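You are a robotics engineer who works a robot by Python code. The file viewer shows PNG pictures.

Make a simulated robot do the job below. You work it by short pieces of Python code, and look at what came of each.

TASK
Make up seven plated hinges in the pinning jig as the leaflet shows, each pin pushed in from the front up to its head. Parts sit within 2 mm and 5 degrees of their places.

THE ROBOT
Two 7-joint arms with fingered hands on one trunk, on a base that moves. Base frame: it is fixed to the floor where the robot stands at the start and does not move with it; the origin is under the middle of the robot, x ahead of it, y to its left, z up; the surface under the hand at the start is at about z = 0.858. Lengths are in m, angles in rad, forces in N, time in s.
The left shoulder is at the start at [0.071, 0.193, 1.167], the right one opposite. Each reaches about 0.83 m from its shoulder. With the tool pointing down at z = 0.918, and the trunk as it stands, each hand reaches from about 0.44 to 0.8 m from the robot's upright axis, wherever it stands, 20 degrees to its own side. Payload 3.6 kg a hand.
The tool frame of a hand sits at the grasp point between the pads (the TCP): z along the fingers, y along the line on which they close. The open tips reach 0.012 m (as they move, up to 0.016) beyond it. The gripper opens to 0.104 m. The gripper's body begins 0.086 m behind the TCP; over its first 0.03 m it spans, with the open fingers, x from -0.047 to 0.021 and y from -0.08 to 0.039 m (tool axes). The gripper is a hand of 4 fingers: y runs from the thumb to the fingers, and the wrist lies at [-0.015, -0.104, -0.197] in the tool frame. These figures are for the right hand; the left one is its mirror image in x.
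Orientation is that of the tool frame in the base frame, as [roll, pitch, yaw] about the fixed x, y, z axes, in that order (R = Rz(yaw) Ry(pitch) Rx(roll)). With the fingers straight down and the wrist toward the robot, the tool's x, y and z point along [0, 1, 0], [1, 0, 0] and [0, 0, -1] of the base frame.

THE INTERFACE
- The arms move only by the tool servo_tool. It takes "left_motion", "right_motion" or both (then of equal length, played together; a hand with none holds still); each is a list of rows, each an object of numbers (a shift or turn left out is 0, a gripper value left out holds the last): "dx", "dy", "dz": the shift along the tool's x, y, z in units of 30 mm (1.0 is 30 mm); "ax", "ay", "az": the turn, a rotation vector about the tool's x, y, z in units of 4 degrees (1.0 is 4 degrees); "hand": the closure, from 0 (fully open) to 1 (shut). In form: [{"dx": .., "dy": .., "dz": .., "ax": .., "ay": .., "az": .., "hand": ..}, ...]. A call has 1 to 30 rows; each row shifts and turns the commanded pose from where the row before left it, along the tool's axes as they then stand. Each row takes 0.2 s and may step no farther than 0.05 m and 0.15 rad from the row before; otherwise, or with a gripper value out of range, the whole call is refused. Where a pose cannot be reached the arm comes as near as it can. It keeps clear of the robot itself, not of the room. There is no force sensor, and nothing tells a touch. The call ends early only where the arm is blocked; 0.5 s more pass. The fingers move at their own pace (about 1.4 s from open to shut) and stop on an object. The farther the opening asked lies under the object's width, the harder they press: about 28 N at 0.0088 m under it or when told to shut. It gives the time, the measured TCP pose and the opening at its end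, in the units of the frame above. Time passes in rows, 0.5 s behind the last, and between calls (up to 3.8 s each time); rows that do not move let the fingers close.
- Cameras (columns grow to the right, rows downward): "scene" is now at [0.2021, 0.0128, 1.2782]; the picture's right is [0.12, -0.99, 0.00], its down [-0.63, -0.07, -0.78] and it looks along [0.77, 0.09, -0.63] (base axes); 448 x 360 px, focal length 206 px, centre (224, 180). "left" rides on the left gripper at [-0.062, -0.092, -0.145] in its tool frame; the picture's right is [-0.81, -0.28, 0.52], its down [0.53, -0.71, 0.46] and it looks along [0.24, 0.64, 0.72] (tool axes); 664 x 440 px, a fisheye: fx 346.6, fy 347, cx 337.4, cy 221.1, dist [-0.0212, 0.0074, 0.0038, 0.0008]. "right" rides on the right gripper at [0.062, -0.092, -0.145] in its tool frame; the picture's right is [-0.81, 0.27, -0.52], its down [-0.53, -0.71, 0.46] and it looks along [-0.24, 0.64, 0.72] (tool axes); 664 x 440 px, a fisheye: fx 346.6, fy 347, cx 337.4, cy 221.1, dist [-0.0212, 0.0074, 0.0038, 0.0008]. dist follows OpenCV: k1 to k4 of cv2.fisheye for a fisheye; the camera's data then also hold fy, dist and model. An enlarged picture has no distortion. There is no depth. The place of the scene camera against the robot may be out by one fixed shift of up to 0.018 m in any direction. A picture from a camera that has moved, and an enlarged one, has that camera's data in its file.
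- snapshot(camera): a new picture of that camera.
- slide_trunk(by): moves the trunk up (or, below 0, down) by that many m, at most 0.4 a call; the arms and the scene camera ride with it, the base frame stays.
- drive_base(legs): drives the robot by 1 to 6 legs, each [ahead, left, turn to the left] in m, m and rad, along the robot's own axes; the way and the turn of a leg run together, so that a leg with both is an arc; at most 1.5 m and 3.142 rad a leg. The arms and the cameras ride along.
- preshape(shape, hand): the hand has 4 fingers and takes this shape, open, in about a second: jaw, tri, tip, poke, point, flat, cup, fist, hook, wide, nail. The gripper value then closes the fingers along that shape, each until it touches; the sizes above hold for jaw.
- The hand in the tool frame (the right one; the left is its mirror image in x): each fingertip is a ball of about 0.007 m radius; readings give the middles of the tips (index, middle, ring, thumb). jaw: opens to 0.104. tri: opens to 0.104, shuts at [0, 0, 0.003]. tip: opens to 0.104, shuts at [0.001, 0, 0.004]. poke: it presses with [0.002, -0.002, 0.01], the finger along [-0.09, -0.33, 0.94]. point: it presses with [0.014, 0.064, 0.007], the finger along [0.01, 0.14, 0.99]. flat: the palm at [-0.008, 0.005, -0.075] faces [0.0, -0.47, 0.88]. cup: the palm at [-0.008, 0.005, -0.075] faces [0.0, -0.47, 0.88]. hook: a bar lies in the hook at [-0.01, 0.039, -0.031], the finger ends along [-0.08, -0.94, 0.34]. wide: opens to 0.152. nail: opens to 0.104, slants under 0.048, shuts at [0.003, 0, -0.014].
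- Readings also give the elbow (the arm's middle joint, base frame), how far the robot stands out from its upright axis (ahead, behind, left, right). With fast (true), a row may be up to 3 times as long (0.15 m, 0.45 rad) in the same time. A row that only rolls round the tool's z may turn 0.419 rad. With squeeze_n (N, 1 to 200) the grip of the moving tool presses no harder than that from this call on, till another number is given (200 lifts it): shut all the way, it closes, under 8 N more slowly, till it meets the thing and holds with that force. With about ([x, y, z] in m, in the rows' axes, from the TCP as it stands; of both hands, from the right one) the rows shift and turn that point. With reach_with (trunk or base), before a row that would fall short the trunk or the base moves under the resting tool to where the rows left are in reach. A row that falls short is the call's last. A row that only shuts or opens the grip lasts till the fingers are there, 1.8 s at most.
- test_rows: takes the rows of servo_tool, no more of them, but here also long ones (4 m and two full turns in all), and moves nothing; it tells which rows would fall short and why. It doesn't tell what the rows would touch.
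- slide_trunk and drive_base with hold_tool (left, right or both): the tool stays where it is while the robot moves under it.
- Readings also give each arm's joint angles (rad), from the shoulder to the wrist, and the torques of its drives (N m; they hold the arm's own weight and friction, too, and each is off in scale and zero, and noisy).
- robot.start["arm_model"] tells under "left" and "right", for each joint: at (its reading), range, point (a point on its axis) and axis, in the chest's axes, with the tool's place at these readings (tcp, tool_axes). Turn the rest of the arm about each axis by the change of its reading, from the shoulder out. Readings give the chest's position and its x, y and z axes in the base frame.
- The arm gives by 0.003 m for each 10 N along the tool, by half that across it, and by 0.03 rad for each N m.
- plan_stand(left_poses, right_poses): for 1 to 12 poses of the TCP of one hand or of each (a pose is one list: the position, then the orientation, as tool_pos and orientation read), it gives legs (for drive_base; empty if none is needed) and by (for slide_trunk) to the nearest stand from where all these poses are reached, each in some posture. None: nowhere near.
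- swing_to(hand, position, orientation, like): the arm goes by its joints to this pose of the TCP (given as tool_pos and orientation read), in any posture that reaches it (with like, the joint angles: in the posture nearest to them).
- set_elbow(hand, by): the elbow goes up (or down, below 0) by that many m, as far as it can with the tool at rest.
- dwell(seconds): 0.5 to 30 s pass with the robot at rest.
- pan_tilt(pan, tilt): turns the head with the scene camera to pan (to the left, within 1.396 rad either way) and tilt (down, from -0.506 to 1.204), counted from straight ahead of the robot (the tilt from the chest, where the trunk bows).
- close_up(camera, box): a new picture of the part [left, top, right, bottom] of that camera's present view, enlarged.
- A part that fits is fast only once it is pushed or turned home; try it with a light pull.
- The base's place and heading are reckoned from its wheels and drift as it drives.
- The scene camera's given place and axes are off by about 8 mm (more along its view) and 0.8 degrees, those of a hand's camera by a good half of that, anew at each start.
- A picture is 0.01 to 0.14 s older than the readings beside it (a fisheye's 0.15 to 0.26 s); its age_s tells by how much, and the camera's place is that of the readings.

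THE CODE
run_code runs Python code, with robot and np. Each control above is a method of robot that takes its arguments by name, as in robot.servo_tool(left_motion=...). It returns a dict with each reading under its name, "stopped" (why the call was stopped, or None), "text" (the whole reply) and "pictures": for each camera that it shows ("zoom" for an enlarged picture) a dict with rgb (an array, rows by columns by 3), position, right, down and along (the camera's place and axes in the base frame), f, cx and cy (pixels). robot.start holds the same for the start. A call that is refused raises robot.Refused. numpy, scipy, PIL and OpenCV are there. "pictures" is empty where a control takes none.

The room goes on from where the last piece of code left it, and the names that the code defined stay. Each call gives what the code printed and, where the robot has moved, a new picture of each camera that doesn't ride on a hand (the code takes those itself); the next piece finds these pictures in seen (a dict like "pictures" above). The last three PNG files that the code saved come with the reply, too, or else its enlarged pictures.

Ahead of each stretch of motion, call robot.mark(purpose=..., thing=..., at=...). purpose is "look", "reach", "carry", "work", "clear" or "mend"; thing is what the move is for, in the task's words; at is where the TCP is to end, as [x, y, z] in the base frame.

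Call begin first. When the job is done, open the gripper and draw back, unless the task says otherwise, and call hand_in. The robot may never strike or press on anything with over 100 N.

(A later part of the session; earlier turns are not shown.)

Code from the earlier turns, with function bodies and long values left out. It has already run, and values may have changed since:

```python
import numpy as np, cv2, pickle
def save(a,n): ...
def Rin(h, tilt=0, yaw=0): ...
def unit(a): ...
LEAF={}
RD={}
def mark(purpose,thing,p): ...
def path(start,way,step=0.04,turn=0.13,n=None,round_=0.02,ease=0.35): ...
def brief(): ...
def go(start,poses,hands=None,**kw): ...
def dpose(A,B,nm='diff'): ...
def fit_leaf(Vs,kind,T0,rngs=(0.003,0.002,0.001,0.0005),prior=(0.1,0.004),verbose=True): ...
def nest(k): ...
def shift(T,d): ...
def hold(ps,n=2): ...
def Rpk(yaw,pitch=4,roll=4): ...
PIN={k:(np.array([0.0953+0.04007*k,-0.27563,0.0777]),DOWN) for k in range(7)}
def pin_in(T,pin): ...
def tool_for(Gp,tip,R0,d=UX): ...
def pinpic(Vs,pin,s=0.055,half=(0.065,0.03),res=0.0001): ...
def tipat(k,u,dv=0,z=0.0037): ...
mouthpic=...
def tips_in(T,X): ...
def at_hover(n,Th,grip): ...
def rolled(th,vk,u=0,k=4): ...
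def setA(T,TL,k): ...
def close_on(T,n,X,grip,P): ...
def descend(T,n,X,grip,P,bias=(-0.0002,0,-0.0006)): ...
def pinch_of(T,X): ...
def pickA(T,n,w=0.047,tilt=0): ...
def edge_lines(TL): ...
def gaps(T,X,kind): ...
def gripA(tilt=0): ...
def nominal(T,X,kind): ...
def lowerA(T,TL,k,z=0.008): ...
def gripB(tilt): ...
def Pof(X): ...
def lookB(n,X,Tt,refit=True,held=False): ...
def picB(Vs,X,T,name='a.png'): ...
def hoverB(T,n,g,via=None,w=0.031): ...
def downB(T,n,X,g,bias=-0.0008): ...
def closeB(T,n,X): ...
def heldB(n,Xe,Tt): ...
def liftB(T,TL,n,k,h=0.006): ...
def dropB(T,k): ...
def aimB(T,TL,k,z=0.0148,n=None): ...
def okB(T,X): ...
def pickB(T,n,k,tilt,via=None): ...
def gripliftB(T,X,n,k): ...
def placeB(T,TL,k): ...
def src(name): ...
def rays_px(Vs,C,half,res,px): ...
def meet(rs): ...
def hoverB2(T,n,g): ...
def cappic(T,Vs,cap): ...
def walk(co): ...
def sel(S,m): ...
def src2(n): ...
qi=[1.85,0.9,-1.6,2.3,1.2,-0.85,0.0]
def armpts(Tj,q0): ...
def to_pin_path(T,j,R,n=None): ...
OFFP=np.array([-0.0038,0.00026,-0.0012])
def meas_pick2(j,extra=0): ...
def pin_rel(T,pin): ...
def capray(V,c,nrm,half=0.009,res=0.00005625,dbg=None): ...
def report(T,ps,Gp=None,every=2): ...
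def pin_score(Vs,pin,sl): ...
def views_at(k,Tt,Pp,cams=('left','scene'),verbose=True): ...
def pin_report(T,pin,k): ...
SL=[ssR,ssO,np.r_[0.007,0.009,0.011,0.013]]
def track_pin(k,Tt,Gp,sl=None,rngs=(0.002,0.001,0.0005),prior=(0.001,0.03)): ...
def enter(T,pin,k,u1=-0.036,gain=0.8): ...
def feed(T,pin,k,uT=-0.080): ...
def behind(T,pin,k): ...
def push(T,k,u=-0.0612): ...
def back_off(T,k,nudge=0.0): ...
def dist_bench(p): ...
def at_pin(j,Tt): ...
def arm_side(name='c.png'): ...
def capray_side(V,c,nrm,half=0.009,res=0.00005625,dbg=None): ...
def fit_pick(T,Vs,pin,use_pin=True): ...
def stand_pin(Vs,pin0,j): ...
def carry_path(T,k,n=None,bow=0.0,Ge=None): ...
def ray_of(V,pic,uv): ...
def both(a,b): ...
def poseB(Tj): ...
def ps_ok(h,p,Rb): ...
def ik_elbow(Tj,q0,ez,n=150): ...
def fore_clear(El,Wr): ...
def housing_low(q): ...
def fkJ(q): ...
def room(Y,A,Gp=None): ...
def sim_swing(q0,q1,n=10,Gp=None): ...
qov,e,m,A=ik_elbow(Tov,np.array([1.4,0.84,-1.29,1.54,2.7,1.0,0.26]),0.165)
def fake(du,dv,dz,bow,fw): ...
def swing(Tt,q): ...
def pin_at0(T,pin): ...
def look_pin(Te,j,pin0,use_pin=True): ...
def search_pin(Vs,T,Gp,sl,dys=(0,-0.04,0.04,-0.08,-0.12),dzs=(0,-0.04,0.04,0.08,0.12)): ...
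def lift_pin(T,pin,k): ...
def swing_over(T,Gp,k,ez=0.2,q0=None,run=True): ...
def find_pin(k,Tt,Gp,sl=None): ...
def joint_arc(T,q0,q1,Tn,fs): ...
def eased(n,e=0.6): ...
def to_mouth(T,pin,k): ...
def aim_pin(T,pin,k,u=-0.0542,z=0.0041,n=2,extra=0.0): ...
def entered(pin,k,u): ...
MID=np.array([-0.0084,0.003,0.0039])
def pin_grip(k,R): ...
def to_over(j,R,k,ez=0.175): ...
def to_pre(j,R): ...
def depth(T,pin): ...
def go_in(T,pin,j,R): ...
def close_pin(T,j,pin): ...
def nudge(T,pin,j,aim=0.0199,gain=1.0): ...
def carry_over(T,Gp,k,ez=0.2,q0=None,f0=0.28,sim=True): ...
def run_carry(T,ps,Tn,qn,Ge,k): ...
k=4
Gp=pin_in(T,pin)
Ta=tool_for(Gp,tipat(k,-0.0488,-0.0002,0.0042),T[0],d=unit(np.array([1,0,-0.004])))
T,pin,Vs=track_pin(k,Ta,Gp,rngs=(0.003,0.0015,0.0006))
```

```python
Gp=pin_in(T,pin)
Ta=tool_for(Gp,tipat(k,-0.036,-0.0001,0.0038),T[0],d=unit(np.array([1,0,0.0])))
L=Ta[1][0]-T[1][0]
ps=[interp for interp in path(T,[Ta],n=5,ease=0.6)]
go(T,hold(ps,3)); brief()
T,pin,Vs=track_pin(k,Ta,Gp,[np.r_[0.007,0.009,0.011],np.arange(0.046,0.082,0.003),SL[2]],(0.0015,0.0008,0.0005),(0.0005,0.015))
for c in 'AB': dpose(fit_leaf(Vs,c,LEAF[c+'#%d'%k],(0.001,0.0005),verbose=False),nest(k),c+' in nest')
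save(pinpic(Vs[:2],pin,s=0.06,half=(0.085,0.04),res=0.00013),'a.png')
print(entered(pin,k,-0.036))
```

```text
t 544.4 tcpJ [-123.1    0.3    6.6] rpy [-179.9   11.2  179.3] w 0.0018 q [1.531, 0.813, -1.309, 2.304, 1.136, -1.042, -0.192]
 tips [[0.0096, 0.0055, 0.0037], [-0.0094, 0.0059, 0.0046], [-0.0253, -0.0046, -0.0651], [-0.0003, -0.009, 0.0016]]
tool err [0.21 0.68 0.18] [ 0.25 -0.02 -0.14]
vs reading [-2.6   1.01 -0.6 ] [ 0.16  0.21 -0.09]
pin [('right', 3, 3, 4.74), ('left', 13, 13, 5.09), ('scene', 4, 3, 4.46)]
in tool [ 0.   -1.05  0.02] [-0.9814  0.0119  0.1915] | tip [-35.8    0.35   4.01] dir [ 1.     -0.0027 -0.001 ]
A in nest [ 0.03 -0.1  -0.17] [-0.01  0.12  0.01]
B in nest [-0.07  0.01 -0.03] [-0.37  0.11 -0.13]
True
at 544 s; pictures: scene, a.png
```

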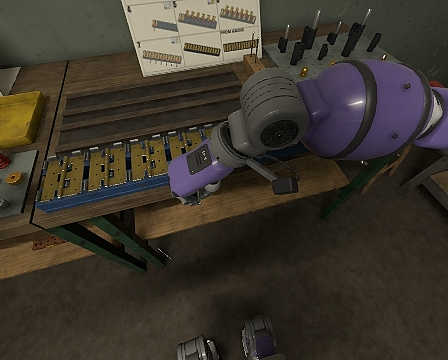

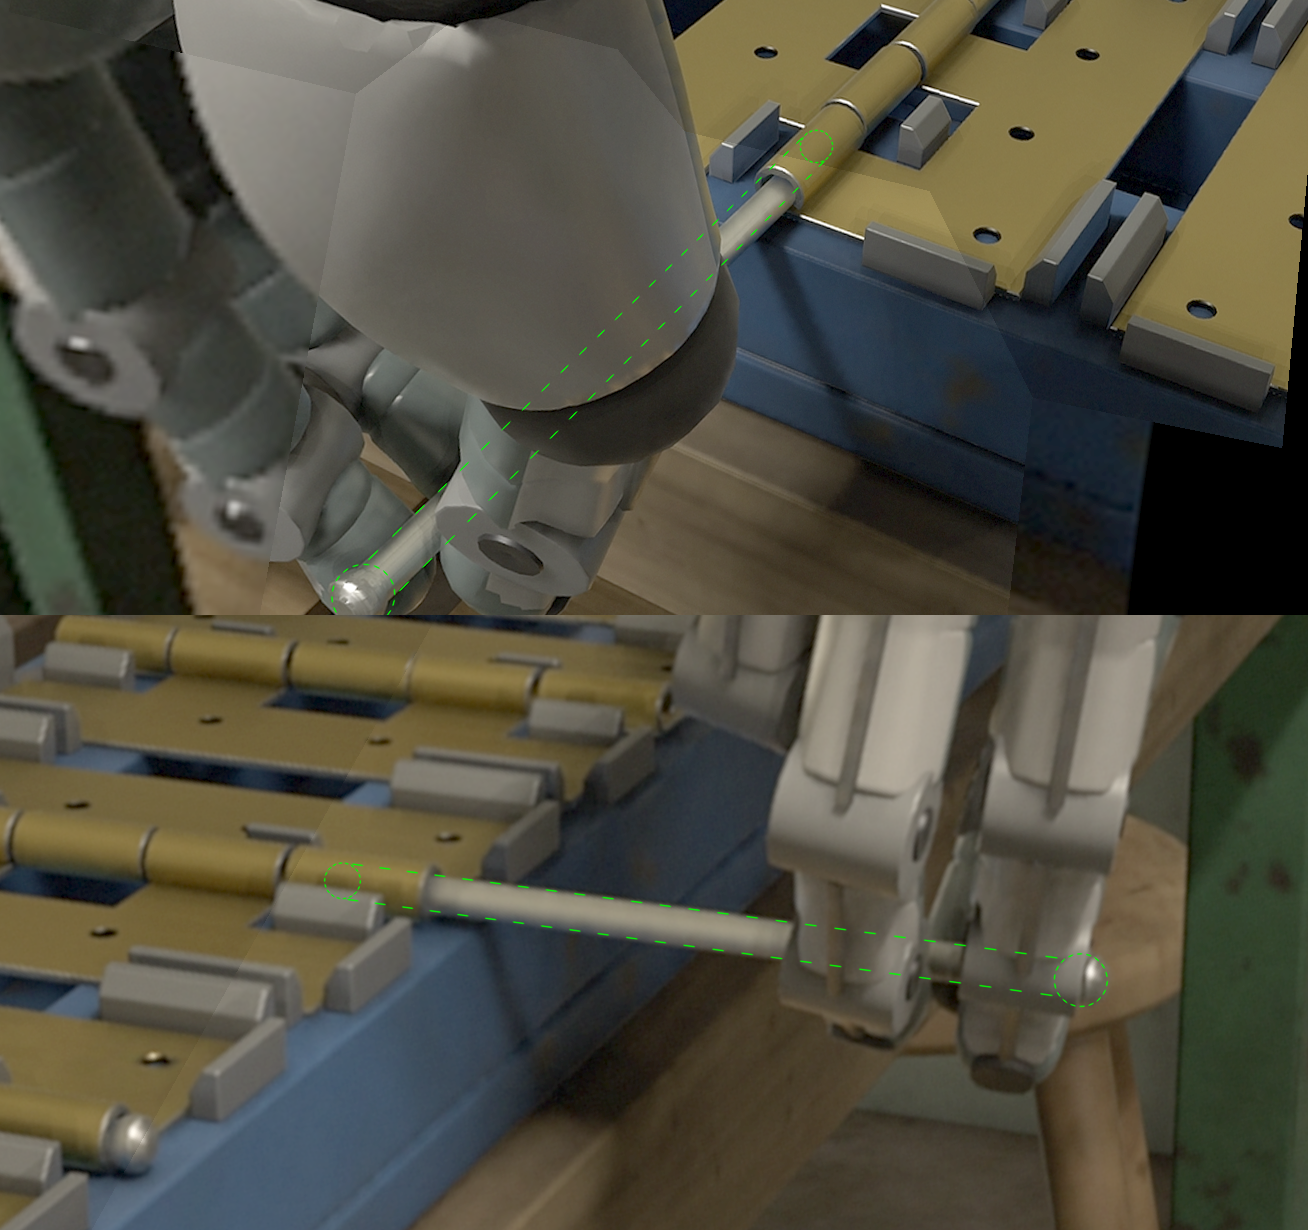

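```python
T,pin,Vs=feed(T,pin,4)
```

```text
t 546.7 tcpJ [-77.7   1.3   5.6] rpy [-179.9   11.2  179.4] w 0.0018 q [1.564, 0.768, -1.288, 2.136, 1.244, -1.025, -0.333]
 tips [[0.0096, 0.0055, 0.0037], [-0.0094, 0.0059, 0.0046], [-0.0253, -0.0046, -0.0651], [0.0007, -0.0078, 0.002]]
tool err [ 0.44  0.78 -0.31] [ 0.   -0.11  0.16]
vs reading [-2.26  0.36 -0.18] [ 0.16  0.1  -0.05]
pin [('right', 3, 0, 4.74), ('left', 3, 0, 4.79), ('scene', 4, 3, 4.46)]
in tool [ 0.   -0.9   0.15] [-0.9809  0.0127  0.1939] | tip [10.02  1.11  3.28] dir [ 1.      0.0008 -0.0015]
A in nest [ 0.18  0.1  -0.33] [-0.18  0.13 -0.22]
B in nest [ 0.2  -0.17  0.04] [-0.54  0.19  0.  ]
at 547 s; pictures: scene, a.png
```

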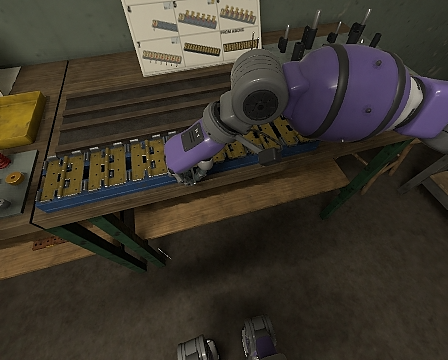

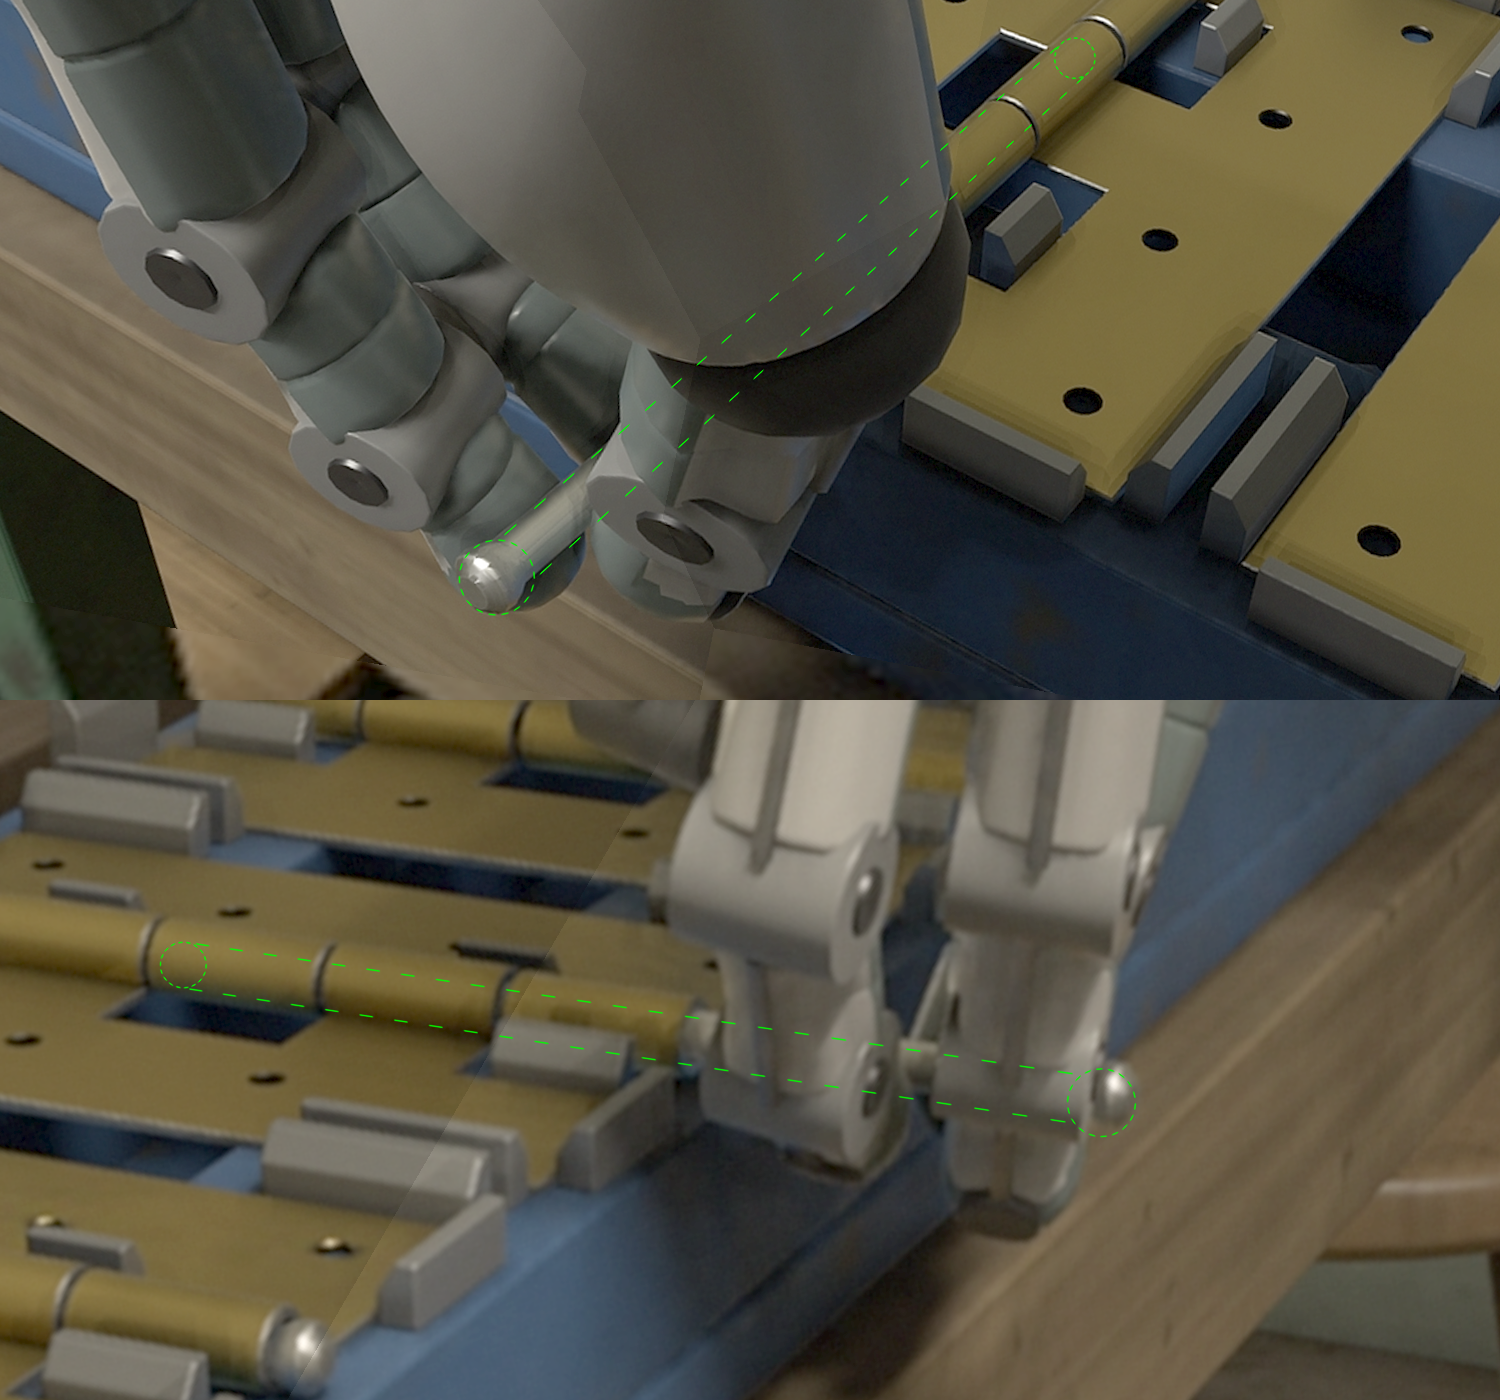

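```python
T,head,Vs=behind(T,pin,4)
```

```text
t 550.3 tcpJ [-116.4   -4.9   10.8] rpy [-179.9   11.2  179.3] w 0.0001 q [1.536, 0.826, -1.285, 2.288, 1.176, -1.045, -0.227]
 tips [[0.009, 0.0035, 0.0037], [-0.0093, 0.0017, 0.0025], [-0.0253, -0.0068, -0.0567], [0.0005, -0.0059, 0.0035]]
tool err [-0.33 -0.62  0.18] [ 0.04  0.08 -0.05]
vs reading [-2.32  0.59  0.26] [0.2  0.17 0.02]
tips [[-126.4, -0.4, 3.8], [-108.7, -2.4, 8.5], [-118.2, -9.9, 5.6]] head [-97.    0.    3.7]
at 550 s; pictures: scene, a.png
```

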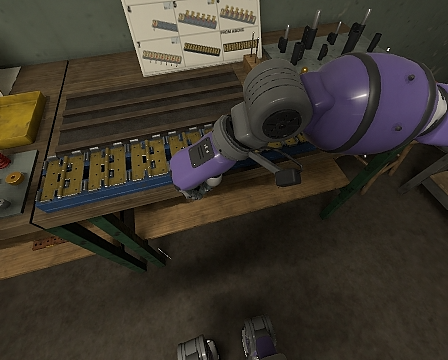

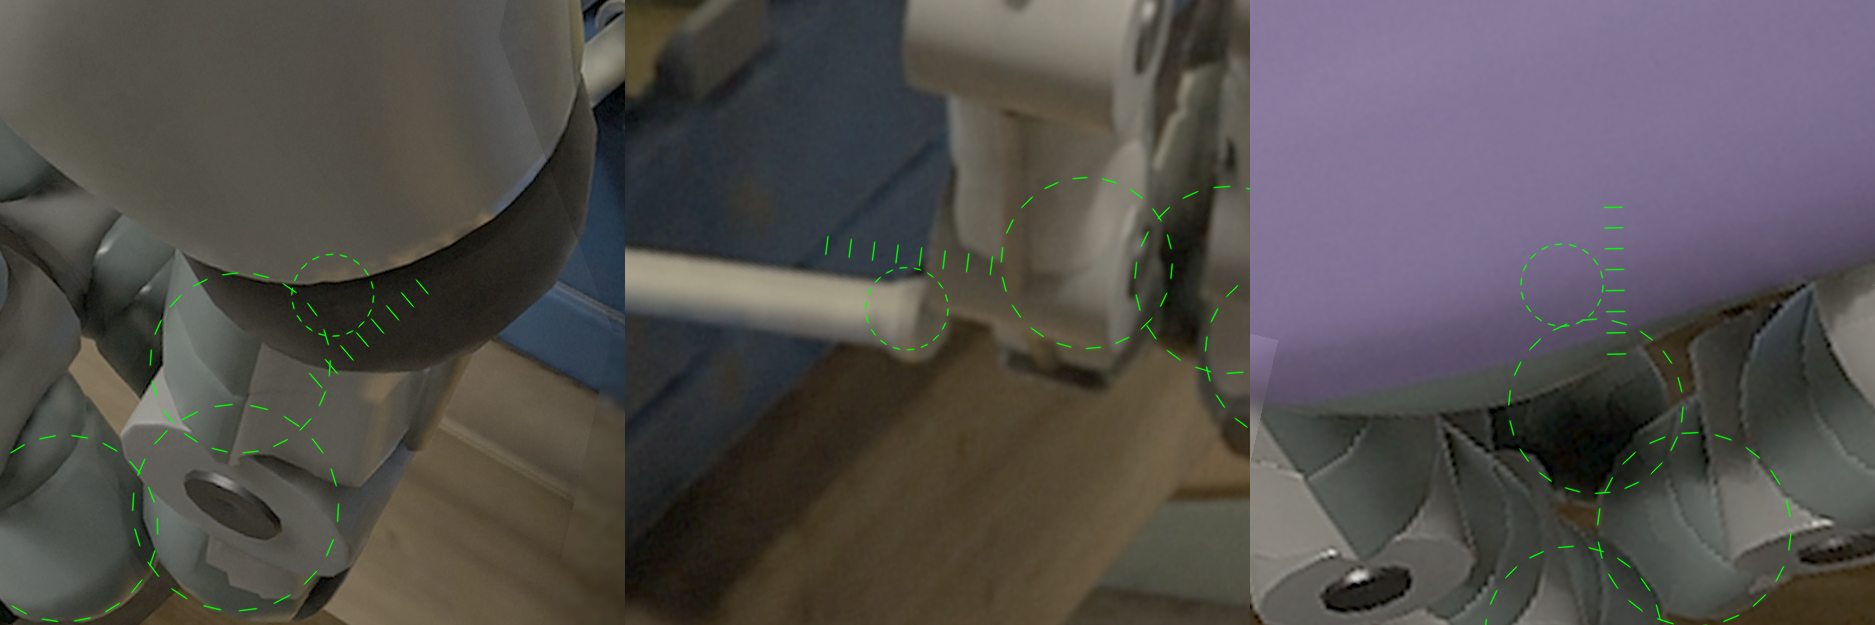

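```python
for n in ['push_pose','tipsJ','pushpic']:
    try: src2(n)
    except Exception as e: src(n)
print(RD.keys()); print(RD['right_fingertips'] if 'right_fingertips' in RD else '')
```

```text
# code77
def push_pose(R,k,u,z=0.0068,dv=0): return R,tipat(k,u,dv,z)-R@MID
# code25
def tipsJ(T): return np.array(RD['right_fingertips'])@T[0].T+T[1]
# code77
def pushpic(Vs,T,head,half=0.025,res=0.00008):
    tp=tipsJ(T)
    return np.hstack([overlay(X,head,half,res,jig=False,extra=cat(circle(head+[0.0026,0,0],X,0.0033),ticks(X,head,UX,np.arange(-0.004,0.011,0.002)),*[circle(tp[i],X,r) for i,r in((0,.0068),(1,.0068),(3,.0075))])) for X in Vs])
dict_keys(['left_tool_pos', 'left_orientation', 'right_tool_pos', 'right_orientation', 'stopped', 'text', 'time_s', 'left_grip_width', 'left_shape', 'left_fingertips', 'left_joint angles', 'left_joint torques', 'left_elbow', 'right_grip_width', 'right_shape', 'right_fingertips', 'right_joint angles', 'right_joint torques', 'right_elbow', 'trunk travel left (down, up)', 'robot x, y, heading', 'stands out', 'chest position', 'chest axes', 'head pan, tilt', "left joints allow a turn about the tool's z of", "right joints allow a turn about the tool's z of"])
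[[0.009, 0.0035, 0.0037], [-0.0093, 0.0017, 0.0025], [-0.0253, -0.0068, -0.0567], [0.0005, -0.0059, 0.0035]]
at 550 s; pictures: none, as the robot has not moved
```

```python
MID0=np.array(MID).copy()
MID=np.array([-0.0088,0.0021,0.0029])
T,Vs=push(T,4,-0.0605)
MID=MID0.copy()
```

```text
t 552.8 tcpJ [-69.9  -2.2   9.8] rpy [-179.9   11.1  179.4] w 0.0001 q [1.592, 0.771, -1.29, 2.11, 1.283, -1.021, -0.361]
 tips [[0.0076, 0.0036, 0.0039], [-0.0077, 0.002, 0.0039], [-0.0258, -0.0035, -0.066], [-0.0005, -0.0057, 0.0031]]
[13.09, 1.66, 8.17, 1.21, -0.51, 1.14, -0.03]
tool err [-1.89  0.58 -0.49] [0.   0.07 0.05]
vs reading [-2.09  0.18 -0.47] [ 0.2   0.13 -0.05]
tips [[-78.3, 2.0, 2.2], [-63.3, 0.2, 5.1], [-70.6, -7.4, 4.5]] ball [-62.4   0.3   6.3]
A in nest [ 0.13  0.08 -0.26] [-0.17  0.2  -0.22]
B in nest [ 0.35 -0.28 -0.08] [-0.53  0.11  0.27]
at 565 s; pictures: scene, a.png
```

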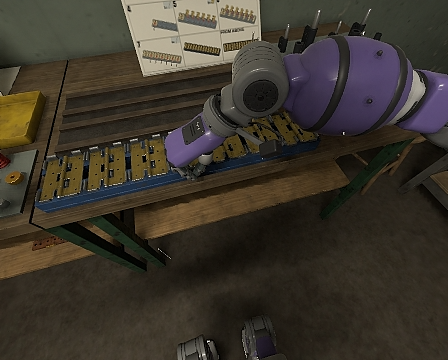

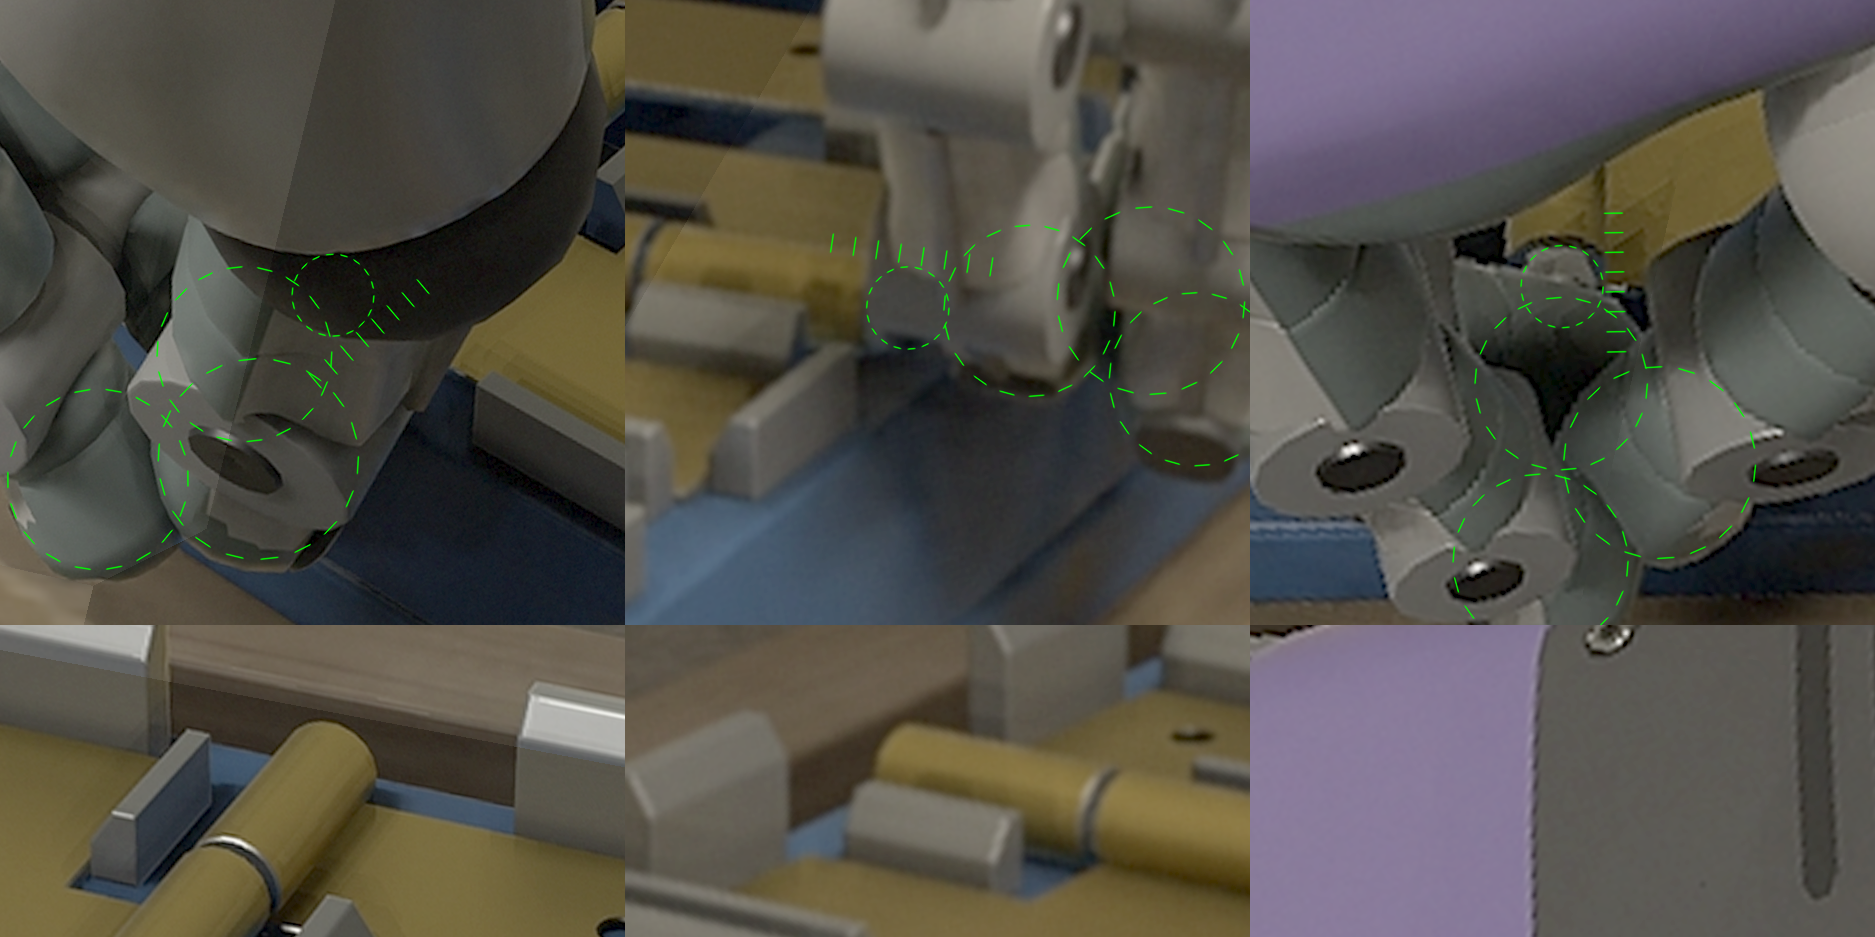

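```python
T,Vs=back_off(T,4,0)
```

```text
t 566.7 tcpJ [-83.  -14.5  51.9] rpy [-179.9   11.2  179.3] w 0.0226 q [1.651, 0.826, -1.229, 2.199, 1.367, -1.087, -0.321]
 tips [[0.0086, 0.0198, 0.005], [-0.0075, 0.0206, 0.0041], [-0.0253, -0.0072, -0.0551], [0.0011, -0.021, 0.0027]]
tool err [ 2.07 -0.15 -0.64] [-0.24 -0.24 -0.09]
vs reading [-0.89  0.4  -1.24] [-0.04  0.01 -0.03]
A in nest [ 0.34  0.1  -0.31] [-0.27  0.21 -0.39]
B in nest [ 0.27 -0.03  0.06] [-0.53  0.06  0.21]
at 567 s; pictures: scene, a.png
```

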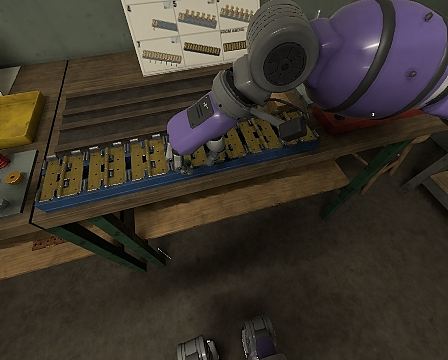

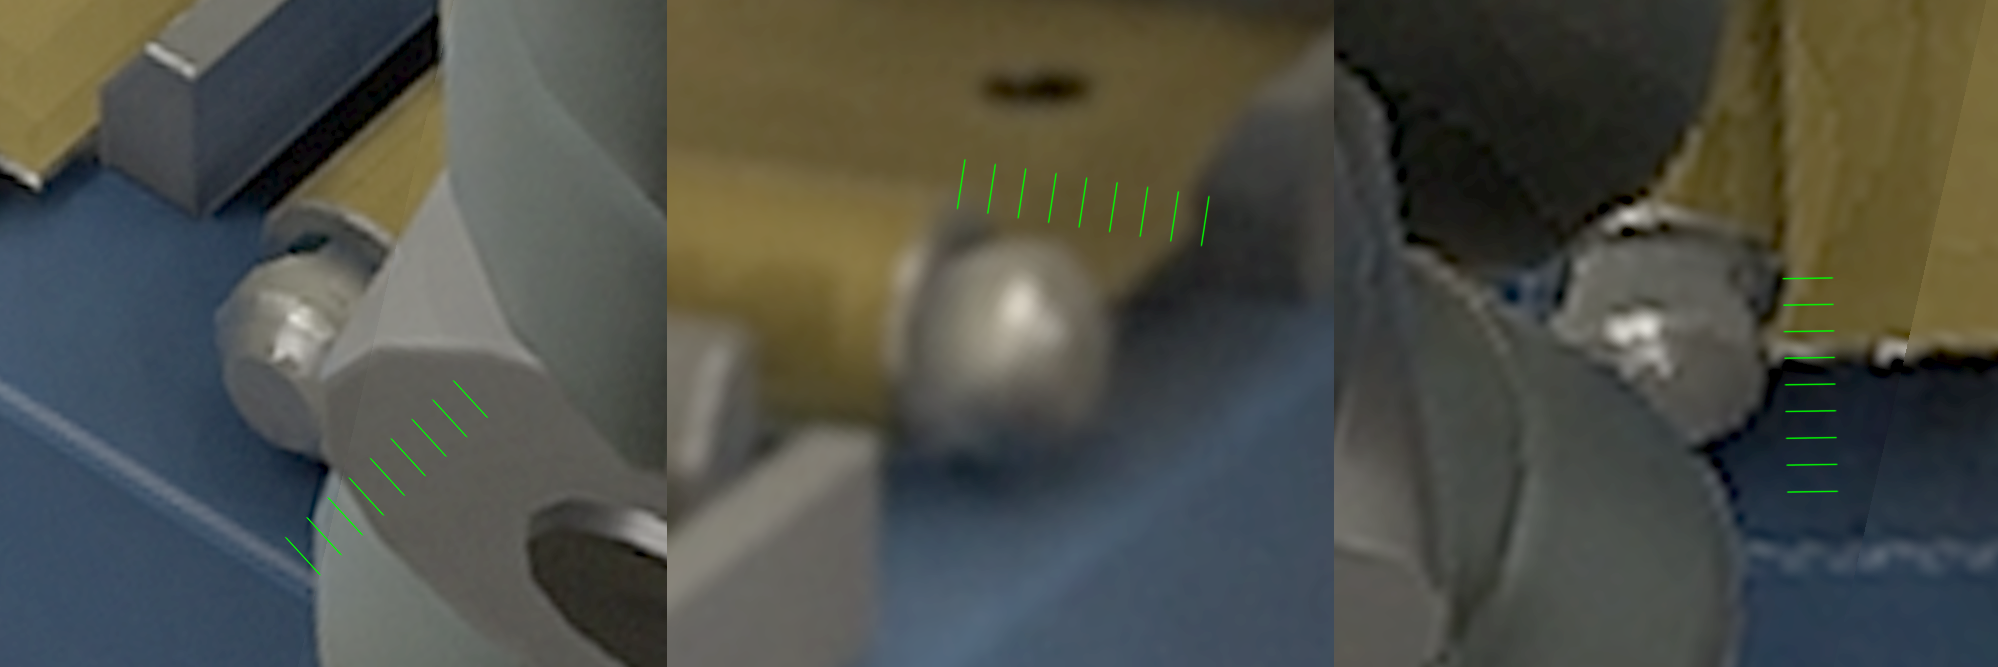

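```python
import inspect, glob
print(sorted(glob.glob('/workdir/runs/start0/*'))[-12:])
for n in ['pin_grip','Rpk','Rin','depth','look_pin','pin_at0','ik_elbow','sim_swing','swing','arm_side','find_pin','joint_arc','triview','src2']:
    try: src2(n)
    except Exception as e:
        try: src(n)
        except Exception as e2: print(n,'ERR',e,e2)
print({j:(np.round(p[0]*1000,1),np.round(p[1],3)) for j,p in PIN.items()}, qov, qi, CAPNOW, OFFP)
```

```text
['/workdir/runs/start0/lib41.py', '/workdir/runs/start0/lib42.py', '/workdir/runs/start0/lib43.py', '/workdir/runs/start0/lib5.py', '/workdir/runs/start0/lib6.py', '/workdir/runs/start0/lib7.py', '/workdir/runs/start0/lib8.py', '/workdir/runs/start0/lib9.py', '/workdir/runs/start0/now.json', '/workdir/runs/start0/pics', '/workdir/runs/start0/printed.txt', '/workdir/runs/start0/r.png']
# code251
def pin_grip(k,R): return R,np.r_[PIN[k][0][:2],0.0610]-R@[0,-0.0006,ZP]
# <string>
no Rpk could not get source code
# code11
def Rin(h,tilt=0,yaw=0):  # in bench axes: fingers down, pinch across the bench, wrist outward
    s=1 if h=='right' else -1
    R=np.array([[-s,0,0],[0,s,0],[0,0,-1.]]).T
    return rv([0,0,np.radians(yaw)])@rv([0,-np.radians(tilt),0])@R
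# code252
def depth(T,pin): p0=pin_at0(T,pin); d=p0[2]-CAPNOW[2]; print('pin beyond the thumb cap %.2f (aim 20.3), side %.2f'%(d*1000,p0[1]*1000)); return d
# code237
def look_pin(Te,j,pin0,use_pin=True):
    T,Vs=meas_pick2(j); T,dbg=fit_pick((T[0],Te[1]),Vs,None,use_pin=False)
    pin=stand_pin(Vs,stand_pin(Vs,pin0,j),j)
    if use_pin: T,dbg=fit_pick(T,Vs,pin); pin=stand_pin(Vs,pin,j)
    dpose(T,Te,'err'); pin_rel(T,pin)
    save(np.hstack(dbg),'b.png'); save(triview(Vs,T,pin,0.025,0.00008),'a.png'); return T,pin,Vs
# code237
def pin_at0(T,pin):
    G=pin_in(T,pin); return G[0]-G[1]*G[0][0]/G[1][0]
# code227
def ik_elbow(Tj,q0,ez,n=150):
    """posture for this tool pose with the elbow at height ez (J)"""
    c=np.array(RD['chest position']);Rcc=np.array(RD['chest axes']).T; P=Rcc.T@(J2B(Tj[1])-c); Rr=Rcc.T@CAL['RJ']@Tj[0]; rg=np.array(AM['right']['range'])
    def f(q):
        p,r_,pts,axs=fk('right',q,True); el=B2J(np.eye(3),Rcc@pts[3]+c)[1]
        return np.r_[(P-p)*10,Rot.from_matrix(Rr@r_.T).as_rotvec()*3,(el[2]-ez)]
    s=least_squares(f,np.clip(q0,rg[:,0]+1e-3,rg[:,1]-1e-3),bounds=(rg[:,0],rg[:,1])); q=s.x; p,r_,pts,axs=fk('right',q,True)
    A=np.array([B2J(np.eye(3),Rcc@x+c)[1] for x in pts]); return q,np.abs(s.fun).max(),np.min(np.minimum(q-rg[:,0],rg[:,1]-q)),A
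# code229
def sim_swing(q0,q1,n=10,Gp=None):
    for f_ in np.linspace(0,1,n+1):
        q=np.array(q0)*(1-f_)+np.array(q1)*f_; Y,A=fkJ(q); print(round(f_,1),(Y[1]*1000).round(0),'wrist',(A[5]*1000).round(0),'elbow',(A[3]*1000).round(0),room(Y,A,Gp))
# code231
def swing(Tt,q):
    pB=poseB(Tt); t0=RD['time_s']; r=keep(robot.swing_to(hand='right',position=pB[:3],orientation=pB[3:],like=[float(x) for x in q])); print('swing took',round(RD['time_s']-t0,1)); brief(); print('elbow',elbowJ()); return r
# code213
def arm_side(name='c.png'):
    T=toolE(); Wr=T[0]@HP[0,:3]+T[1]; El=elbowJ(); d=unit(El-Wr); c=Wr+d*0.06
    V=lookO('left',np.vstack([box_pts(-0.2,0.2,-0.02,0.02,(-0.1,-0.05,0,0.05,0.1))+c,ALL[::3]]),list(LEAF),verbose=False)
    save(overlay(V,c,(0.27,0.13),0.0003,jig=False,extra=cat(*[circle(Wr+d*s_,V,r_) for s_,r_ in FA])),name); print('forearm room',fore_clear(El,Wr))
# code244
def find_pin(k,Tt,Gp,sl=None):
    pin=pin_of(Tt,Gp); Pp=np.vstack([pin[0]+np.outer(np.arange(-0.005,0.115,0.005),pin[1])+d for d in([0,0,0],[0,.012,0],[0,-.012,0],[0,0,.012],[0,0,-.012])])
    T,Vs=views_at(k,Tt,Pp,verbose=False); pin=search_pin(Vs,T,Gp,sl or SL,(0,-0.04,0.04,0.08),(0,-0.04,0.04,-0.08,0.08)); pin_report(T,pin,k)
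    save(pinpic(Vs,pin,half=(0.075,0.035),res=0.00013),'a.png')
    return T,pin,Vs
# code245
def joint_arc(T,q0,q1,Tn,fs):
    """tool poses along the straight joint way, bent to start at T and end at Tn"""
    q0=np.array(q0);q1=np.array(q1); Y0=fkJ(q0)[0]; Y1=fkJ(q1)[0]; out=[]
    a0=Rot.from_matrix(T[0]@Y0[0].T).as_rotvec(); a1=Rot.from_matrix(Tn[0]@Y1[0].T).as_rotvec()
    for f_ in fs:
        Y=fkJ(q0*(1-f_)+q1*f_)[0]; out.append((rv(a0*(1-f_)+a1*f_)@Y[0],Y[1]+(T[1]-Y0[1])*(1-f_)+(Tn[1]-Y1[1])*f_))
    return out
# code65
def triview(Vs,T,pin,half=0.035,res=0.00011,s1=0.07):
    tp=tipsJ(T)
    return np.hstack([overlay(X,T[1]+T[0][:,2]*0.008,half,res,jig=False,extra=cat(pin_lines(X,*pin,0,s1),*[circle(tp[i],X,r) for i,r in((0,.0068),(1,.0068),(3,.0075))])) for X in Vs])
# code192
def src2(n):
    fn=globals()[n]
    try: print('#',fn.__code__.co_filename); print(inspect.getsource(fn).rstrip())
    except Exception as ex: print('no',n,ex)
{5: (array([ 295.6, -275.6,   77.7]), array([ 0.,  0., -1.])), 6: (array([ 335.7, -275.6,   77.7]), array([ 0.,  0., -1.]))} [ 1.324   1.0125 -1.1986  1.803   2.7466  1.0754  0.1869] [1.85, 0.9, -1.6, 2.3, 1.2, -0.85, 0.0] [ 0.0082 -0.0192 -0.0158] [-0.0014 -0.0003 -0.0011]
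at 567 s; pictures: none, as the robot has not moved
```

```python
print(open('/workdir/runs/start0/printed.txt').read()[-200:])
import linecache
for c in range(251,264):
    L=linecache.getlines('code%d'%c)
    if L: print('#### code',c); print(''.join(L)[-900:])
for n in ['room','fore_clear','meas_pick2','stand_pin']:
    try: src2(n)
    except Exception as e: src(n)
```

```text
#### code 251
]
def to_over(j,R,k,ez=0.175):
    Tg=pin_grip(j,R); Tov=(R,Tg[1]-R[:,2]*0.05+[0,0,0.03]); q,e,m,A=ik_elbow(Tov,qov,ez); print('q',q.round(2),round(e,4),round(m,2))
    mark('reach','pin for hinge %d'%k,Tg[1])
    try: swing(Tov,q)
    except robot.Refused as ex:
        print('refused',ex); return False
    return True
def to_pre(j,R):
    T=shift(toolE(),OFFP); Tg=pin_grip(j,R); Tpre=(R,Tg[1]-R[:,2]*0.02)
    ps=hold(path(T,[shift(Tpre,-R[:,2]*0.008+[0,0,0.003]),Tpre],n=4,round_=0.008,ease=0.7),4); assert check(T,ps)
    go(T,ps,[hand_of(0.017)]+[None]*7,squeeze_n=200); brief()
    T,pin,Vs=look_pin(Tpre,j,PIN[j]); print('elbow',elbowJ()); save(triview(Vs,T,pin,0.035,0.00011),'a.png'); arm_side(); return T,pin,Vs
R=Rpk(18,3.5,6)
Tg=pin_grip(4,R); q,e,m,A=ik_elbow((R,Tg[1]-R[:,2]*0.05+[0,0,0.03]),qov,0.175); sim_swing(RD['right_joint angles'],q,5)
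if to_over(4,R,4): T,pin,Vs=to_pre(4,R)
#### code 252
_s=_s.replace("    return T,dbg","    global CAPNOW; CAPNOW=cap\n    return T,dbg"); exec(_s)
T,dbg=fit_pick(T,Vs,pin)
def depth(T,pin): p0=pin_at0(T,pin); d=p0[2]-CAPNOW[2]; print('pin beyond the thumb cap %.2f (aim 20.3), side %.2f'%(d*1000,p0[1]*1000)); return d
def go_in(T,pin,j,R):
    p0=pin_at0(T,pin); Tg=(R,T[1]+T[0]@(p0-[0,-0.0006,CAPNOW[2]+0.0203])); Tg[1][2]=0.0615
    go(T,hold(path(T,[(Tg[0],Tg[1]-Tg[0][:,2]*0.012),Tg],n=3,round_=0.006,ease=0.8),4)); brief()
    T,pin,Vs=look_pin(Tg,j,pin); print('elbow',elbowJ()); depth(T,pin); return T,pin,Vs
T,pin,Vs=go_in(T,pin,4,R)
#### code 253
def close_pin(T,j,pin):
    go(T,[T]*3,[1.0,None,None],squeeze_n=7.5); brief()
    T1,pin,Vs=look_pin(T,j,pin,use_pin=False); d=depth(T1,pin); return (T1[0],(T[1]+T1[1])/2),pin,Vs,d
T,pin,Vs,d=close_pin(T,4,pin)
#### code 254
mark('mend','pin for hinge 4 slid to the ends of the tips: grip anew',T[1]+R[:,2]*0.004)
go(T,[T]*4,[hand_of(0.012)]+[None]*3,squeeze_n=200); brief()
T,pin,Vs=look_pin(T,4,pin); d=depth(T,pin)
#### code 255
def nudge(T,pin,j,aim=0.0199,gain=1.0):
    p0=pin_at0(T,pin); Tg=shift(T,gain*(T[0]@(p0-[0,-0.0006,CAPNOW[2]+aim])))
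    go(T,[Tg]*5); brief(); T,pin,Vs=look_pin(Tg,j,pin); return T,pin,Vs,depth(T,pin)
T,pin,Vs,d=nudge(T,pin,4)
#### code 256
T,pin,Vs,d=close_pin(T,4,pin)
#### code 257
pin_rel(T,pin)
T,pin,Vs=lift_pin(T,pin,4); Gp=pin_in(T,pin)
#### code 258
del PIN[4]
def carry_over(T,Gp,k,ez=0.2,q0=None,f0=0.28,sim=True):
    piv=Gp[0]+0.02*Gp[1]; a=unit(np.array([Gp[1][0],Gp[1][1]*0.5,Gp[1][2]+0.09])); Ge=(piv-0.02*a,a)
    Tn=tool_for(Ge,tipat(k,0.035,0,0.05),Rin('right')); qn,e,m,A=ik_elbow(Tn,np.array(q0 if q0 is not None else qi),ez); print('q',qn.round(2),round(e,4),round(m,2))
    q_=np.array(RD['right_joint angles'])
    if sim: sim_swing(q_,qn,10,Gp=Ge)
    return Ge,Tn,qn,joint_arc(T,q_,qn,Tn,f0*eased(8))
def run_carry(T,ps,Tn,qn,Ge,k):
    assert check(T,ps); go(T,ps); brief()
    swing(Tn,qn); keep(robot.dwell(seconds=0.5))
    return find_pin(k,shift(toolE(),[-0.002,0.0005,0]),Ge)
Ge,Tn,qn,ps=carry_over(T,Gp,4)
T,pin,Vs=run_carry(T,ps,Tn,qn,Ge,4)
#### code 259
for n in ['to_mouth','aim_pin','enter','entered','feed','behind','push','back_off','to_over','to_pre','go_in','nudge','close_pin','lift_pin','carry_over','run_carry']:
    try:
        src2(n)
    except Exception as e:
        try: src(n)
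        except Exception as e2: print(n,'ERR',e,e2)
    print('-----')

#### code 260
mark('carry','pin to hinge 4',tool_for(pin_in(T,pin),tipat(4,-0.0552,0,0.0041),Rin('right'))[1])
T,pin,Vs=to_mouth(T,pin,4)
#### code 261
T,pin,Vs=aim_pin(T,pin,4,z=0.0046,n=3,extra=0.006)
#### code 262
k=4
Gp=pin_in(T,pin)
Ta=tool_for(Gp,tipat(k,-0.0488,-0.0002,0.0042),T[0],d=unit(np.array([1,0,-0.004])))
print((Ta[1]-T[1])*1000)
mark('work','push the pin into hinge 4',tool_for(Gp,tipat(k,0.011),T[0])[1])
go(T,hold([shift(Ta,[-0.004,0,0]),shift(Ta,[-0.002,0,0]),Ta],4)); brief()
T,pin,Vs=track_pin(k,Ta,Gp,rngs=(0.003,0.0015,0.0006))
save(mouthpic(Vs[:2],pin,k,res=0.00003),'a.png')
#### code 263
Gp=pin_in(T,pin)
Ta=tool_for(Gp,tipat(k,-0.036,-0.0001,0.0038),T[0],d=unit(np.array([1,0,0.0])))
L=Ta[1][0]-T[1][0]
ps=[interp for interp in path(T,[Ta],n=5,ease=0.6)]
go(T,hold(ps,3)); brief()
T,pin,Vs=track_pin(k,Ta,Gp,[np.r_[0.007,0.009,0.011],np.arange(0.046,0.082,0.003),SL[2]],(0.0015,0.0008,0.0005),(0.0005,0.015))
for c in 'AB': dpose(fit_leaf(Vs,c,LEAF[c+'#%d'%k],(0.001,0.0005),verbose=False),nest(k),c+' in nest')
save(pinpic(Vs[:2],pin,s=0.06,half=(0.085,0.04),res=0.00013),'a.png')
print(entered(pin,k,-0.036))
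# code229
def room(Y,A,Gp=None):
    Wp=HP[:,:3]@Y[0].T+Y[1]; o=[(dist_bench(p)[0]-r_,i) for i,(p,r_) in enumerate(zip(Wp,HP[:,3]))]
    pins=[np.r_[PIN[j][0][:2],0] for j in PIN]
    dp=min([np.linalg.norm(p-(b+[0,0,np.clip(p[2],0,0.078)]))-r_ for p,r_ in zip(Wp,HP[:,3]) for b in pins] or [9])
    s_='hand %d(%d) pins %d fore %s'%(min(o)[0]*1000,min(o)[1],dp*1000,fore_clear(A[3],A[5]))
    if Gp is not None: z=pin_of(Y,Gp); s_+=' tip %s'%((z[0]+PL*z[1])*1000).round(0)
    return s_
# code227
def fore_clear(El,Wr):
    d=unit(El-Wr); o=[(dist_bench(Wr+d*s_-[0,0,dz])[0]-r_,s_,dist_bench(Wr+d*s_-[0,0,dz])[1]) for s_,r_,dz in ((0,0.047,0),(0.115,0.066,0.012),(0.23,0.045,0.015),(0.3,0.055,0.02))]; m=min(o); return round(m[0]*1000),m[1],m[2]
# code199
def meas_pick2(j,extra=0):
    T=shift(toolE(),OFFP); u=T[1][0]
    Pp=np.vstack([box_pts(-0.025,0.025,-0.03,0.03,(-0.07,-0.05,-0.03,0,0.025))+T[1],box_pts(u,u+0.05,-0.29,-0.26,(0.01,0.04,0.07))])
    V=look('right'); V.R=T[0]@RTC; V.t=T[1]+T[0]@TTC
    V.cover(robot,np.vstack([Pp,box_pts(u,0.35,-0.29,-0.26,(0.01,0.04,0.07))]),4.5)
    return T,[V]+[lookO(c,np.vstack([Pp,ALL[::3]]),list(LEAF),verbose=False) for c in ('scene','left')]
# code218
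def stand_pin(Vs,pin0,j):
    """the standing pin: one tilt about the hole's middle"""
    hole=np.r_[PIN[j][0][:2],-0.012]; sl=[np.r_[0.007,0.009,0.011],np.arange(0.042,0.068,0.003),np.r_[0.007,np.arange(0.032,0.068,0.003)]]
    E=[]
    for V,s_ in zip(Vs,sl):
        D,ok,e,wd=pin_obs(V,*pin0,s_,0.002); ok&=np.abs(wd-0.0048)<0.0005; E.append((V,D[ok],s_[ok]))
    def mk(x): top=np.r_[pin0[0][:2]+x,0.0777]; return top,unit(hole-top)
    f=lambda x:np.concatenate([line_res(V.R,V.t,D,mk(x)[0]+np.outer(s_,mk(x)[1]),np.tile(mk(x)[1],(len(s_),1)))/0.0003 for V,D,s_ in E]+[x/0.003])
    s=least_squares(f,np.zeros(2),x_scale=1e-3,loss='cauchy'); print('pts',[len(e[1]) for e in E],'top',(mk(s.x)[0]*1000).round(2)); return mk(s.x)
at 567 s; pictures: none, as the robot has not moved
```

```python
R=Rpk(18,3.5,6)
for j in (5,6):
  for ez in (0.175,0.16):
    Tg=pin_grip(j,R); Tov=(R,Tg[1]-R[:,2]*0.05+[0,0,0.03])
    for nm,Y in (('over',Tov),('grip',Tg),('lift',shift(Tg,[0,0,0.052]))):
        q,e,m,A=ik_elbow(Y,qov,ez); print(j,ez,nm,q.round(2),round(e,4),round(m,2),(A[3]*1000).round(0),room(Y,A))
Tg=pin_grip(5,R); q,e,m,A=ik_elbow((R,Tg[1]-R[:,2]*0.05+[0,0,0.03]),qov,0.175); sim_swing(RD['right_joint angles'],q,10)
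```

```text
5 0.175 over [ 1.54  0.83 -1.36  1.43  2.79  0.92  0.24] 0.0 0.07 [-223. -387.  175.] hand 47(0) pins 43 fore (39, 0.115, 3)
5 0.175 grip [ 1.64  0.63 -1.54  1.08  2.75  0.82  0.43] 0.0 0.11 [-180. -336.  175.] hand 12(0) pins -9 fore (10, 0, 1)
5 0.175 lift [ 1.6   0.68 -1.3   1.21  2.83  0.83  0.15] 0.0 0.03 [-191. -351.  175.] hand 63(0) pins 25 fore (41, 0.115, 3)
5 0.16 over [ 1.46  0.82 -1.22  1.43  2.77  0.9   0.17] 0.0 0.09 [-229. -384.  160.] hand 47(0) pins 43 fore (41, 0.115, 0)
5 0.16 grip [ 1.56  0.62 -1.39  1.08  2.71  0.79  0.34] 0.0 0.16 [-187. -335.  160.] hand 12(0) pins -9 fore (10, 0, 1)
5 0.16 lift [ 1.52  0.66 -1.16  1.21  2.8   0.81  0.07] 0.0 0.07 [-195. -347.  160.] hand 63(0) pins 25 fore (43, 0.115, 3)
6 0.175 over [ 1.59  0.71 -1.36  1.2   2.79  0.81  0.25] 0.0 0.07 [-197. -359.  175.] hand 43(0) pins 14 fore (31, 0.115, 3)
6 0.175 grip [ 1.68  0.46 -1.56  0.73  2.72  0.65  0.5 ] 0.0 0.14 [-154. -287.  175.] hand 32(0) pins -9 fore (25, 0.115, 0)
6 0.175 lift [ 1.63  0.53 -1.25  0.91  2.78  0.68  0.15] 0.0 0.08 [-165. -309.  175.] hand 75(0) pins 25 fore (54, 0.115, 3)
6 0.16 over [ 1.52  0.7  -1.22  1.2   2.76  0.79  0.17] 0.0 0.1 [-202. -355.  160.] hand 43(0) pins 14 fore (33, 0.115, 3)
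6 0.16 grip [ 1.6   0.45 -1.34  0.73  2.62  0.62  0.39] 0.0 0.24 [-160. -285.  160.] hand 32(0) pins -9 fore (19, 0.115, 0)
6 0.16 lift [ 1.56  0.5  -1.08  0.91  2.73  0.65  0.04] 0.0 0.13 [-169. -304.  160.] hand 75(0) pins 25 fore (51, 0.115, 0)
0.0 [-83. -15.  51.] wrist [-107. -119.  248.] elbow [-210. -386.  201.] hand 36(7) pins 417 fore (158, 0.23, 3)
0.1 [-79.  17.  64.] wrist [ -88. -126.  236.] elbow [-211. -387.  198.] hand 46(7) pins 395 fore (150, 0.115, 0)
0.2 [-62.  42.  85.] wrist [ -70. -135.  223.] elbow [-212. -387.  196.] hand 64(7) pins 372 fore (138, 0.115, 0)
0.3 [-31.  55. 110.] wrist [ -53. -145.  209.] elbow [-213. -387.  193.] hand 89(7) pins 349 fore (126, 0.115, 0)
0.4 [ 13.  53. 134.] wrist [ -37. -157.  194.] elbow [-215. -387.  190.] hand 110(6) pins 327 fore (114, 0.115, 0)
0.5 [ 65.  35. 153.] wrist [ -23. -170.  179.] elbow [-216. -387.  188.] hand 119(6) pins 304 fore (100, 0.115, 3)
0.6 [121.  -3. 163.] wrist [ -11. -184.  164.] elbow [-217. -387.  185.] hand 110(0) pins 246 fore (87, 0.115, 3)
0.7 [174. -58. 161.] wrist [   1. -200.  148.] elbow [-219. -387.  183.] hand 95(0) pins 178 fore (74, 0.115, 3)
0.8 [ 215. -128.  148.] wrist [  10. -217.  133.] elbow [-220. -387.  180.] hand 79(0) pins 113 fore (61, 0.115, 3)
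0.9 [ 241. -208.  125.] wrist [  18. -235.  117.] elbow [-222. -387.  178.] hand 63(0) pins 50 fore (49, 0.115, 3)
1.0 [ 245. -293.   94.] wrist [  24. -253.  102.] elbow [-223. -387.  175.] hand 47(0) pins 43 fore (39, 0.115, 3)
at 567 s; pictures: none, as the robot has not moved
```

```python
if to_over(5,R,5): T,pin,Vs=to_pre(5,R); depth(T,pin)
```

```text
q [ 1.54  0.83 -1.36  1.43  2.79  0.92  0.24] 0.0 0.07
swing took 3.0
t 569.7 tcpJ [ 244.2 -293.1   93.6] rpy [-120.1  -83.   -41.9] w 0.0227 q [1.468, 0.822, -1.243, 1.436, 2.772, 0.901, 0.18]
 tips [[0.0086, 0.0198, 0.005], [-0.0075, 0.0206, 0.0041], [-0.0253, -0.0072, -0.0551], [0.0011, -0.021, 0.0027]]
elbow [-0.2273 -0.3853  0.1634]
t 571.4 tcpJ [ 273.  -282.4   65. ] rpy [-120.1  -83.   -41.9] w 0.0186 q [1.477, 0.691, -1.269, 1.215, 2.688, 0.824, 0.264]
 tips [[0.0091, 0.015, 0.0039], [-0.0099, 0.0152, 0.0041], [-0.0245, -0.0078, -0.0563], [0.0, -0.0175, 0.0029]]
caps [True, True, True] [  8.2 -27.8 -17. ] pin pts 0 shift [-1.94  1.35  0.14] res 0.6
pts [3, 9, 14] top [ 296.35 -275.39   77.7 ]
pts [3, 9, 14] top [ 296.55 -275.54   77.7 ]
caps [True, True, True] [  8.2 -27.8 -17. ] pin pts 7 shift [-0.02 -0.03  0.01] res 0.7
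pts [3, 9, 14] top [ 296.51 -275.51   77.7 ]
err [-1.96  1.32  0.15] [ 0.03 -0.01  0.15]
pin in tool at x=0 [ 0.    1.46 25.96] [-0.993  0.103  0.051] head x 16.8
elbow [-0.2089 -0.3543  0.1499]
forearm room (12, 0, 1)
pin beyond the thumb cap 43.01 (aim 20.3), side 1.46
at 571 s; pictures: scene, b.png, a.png, c.png
```

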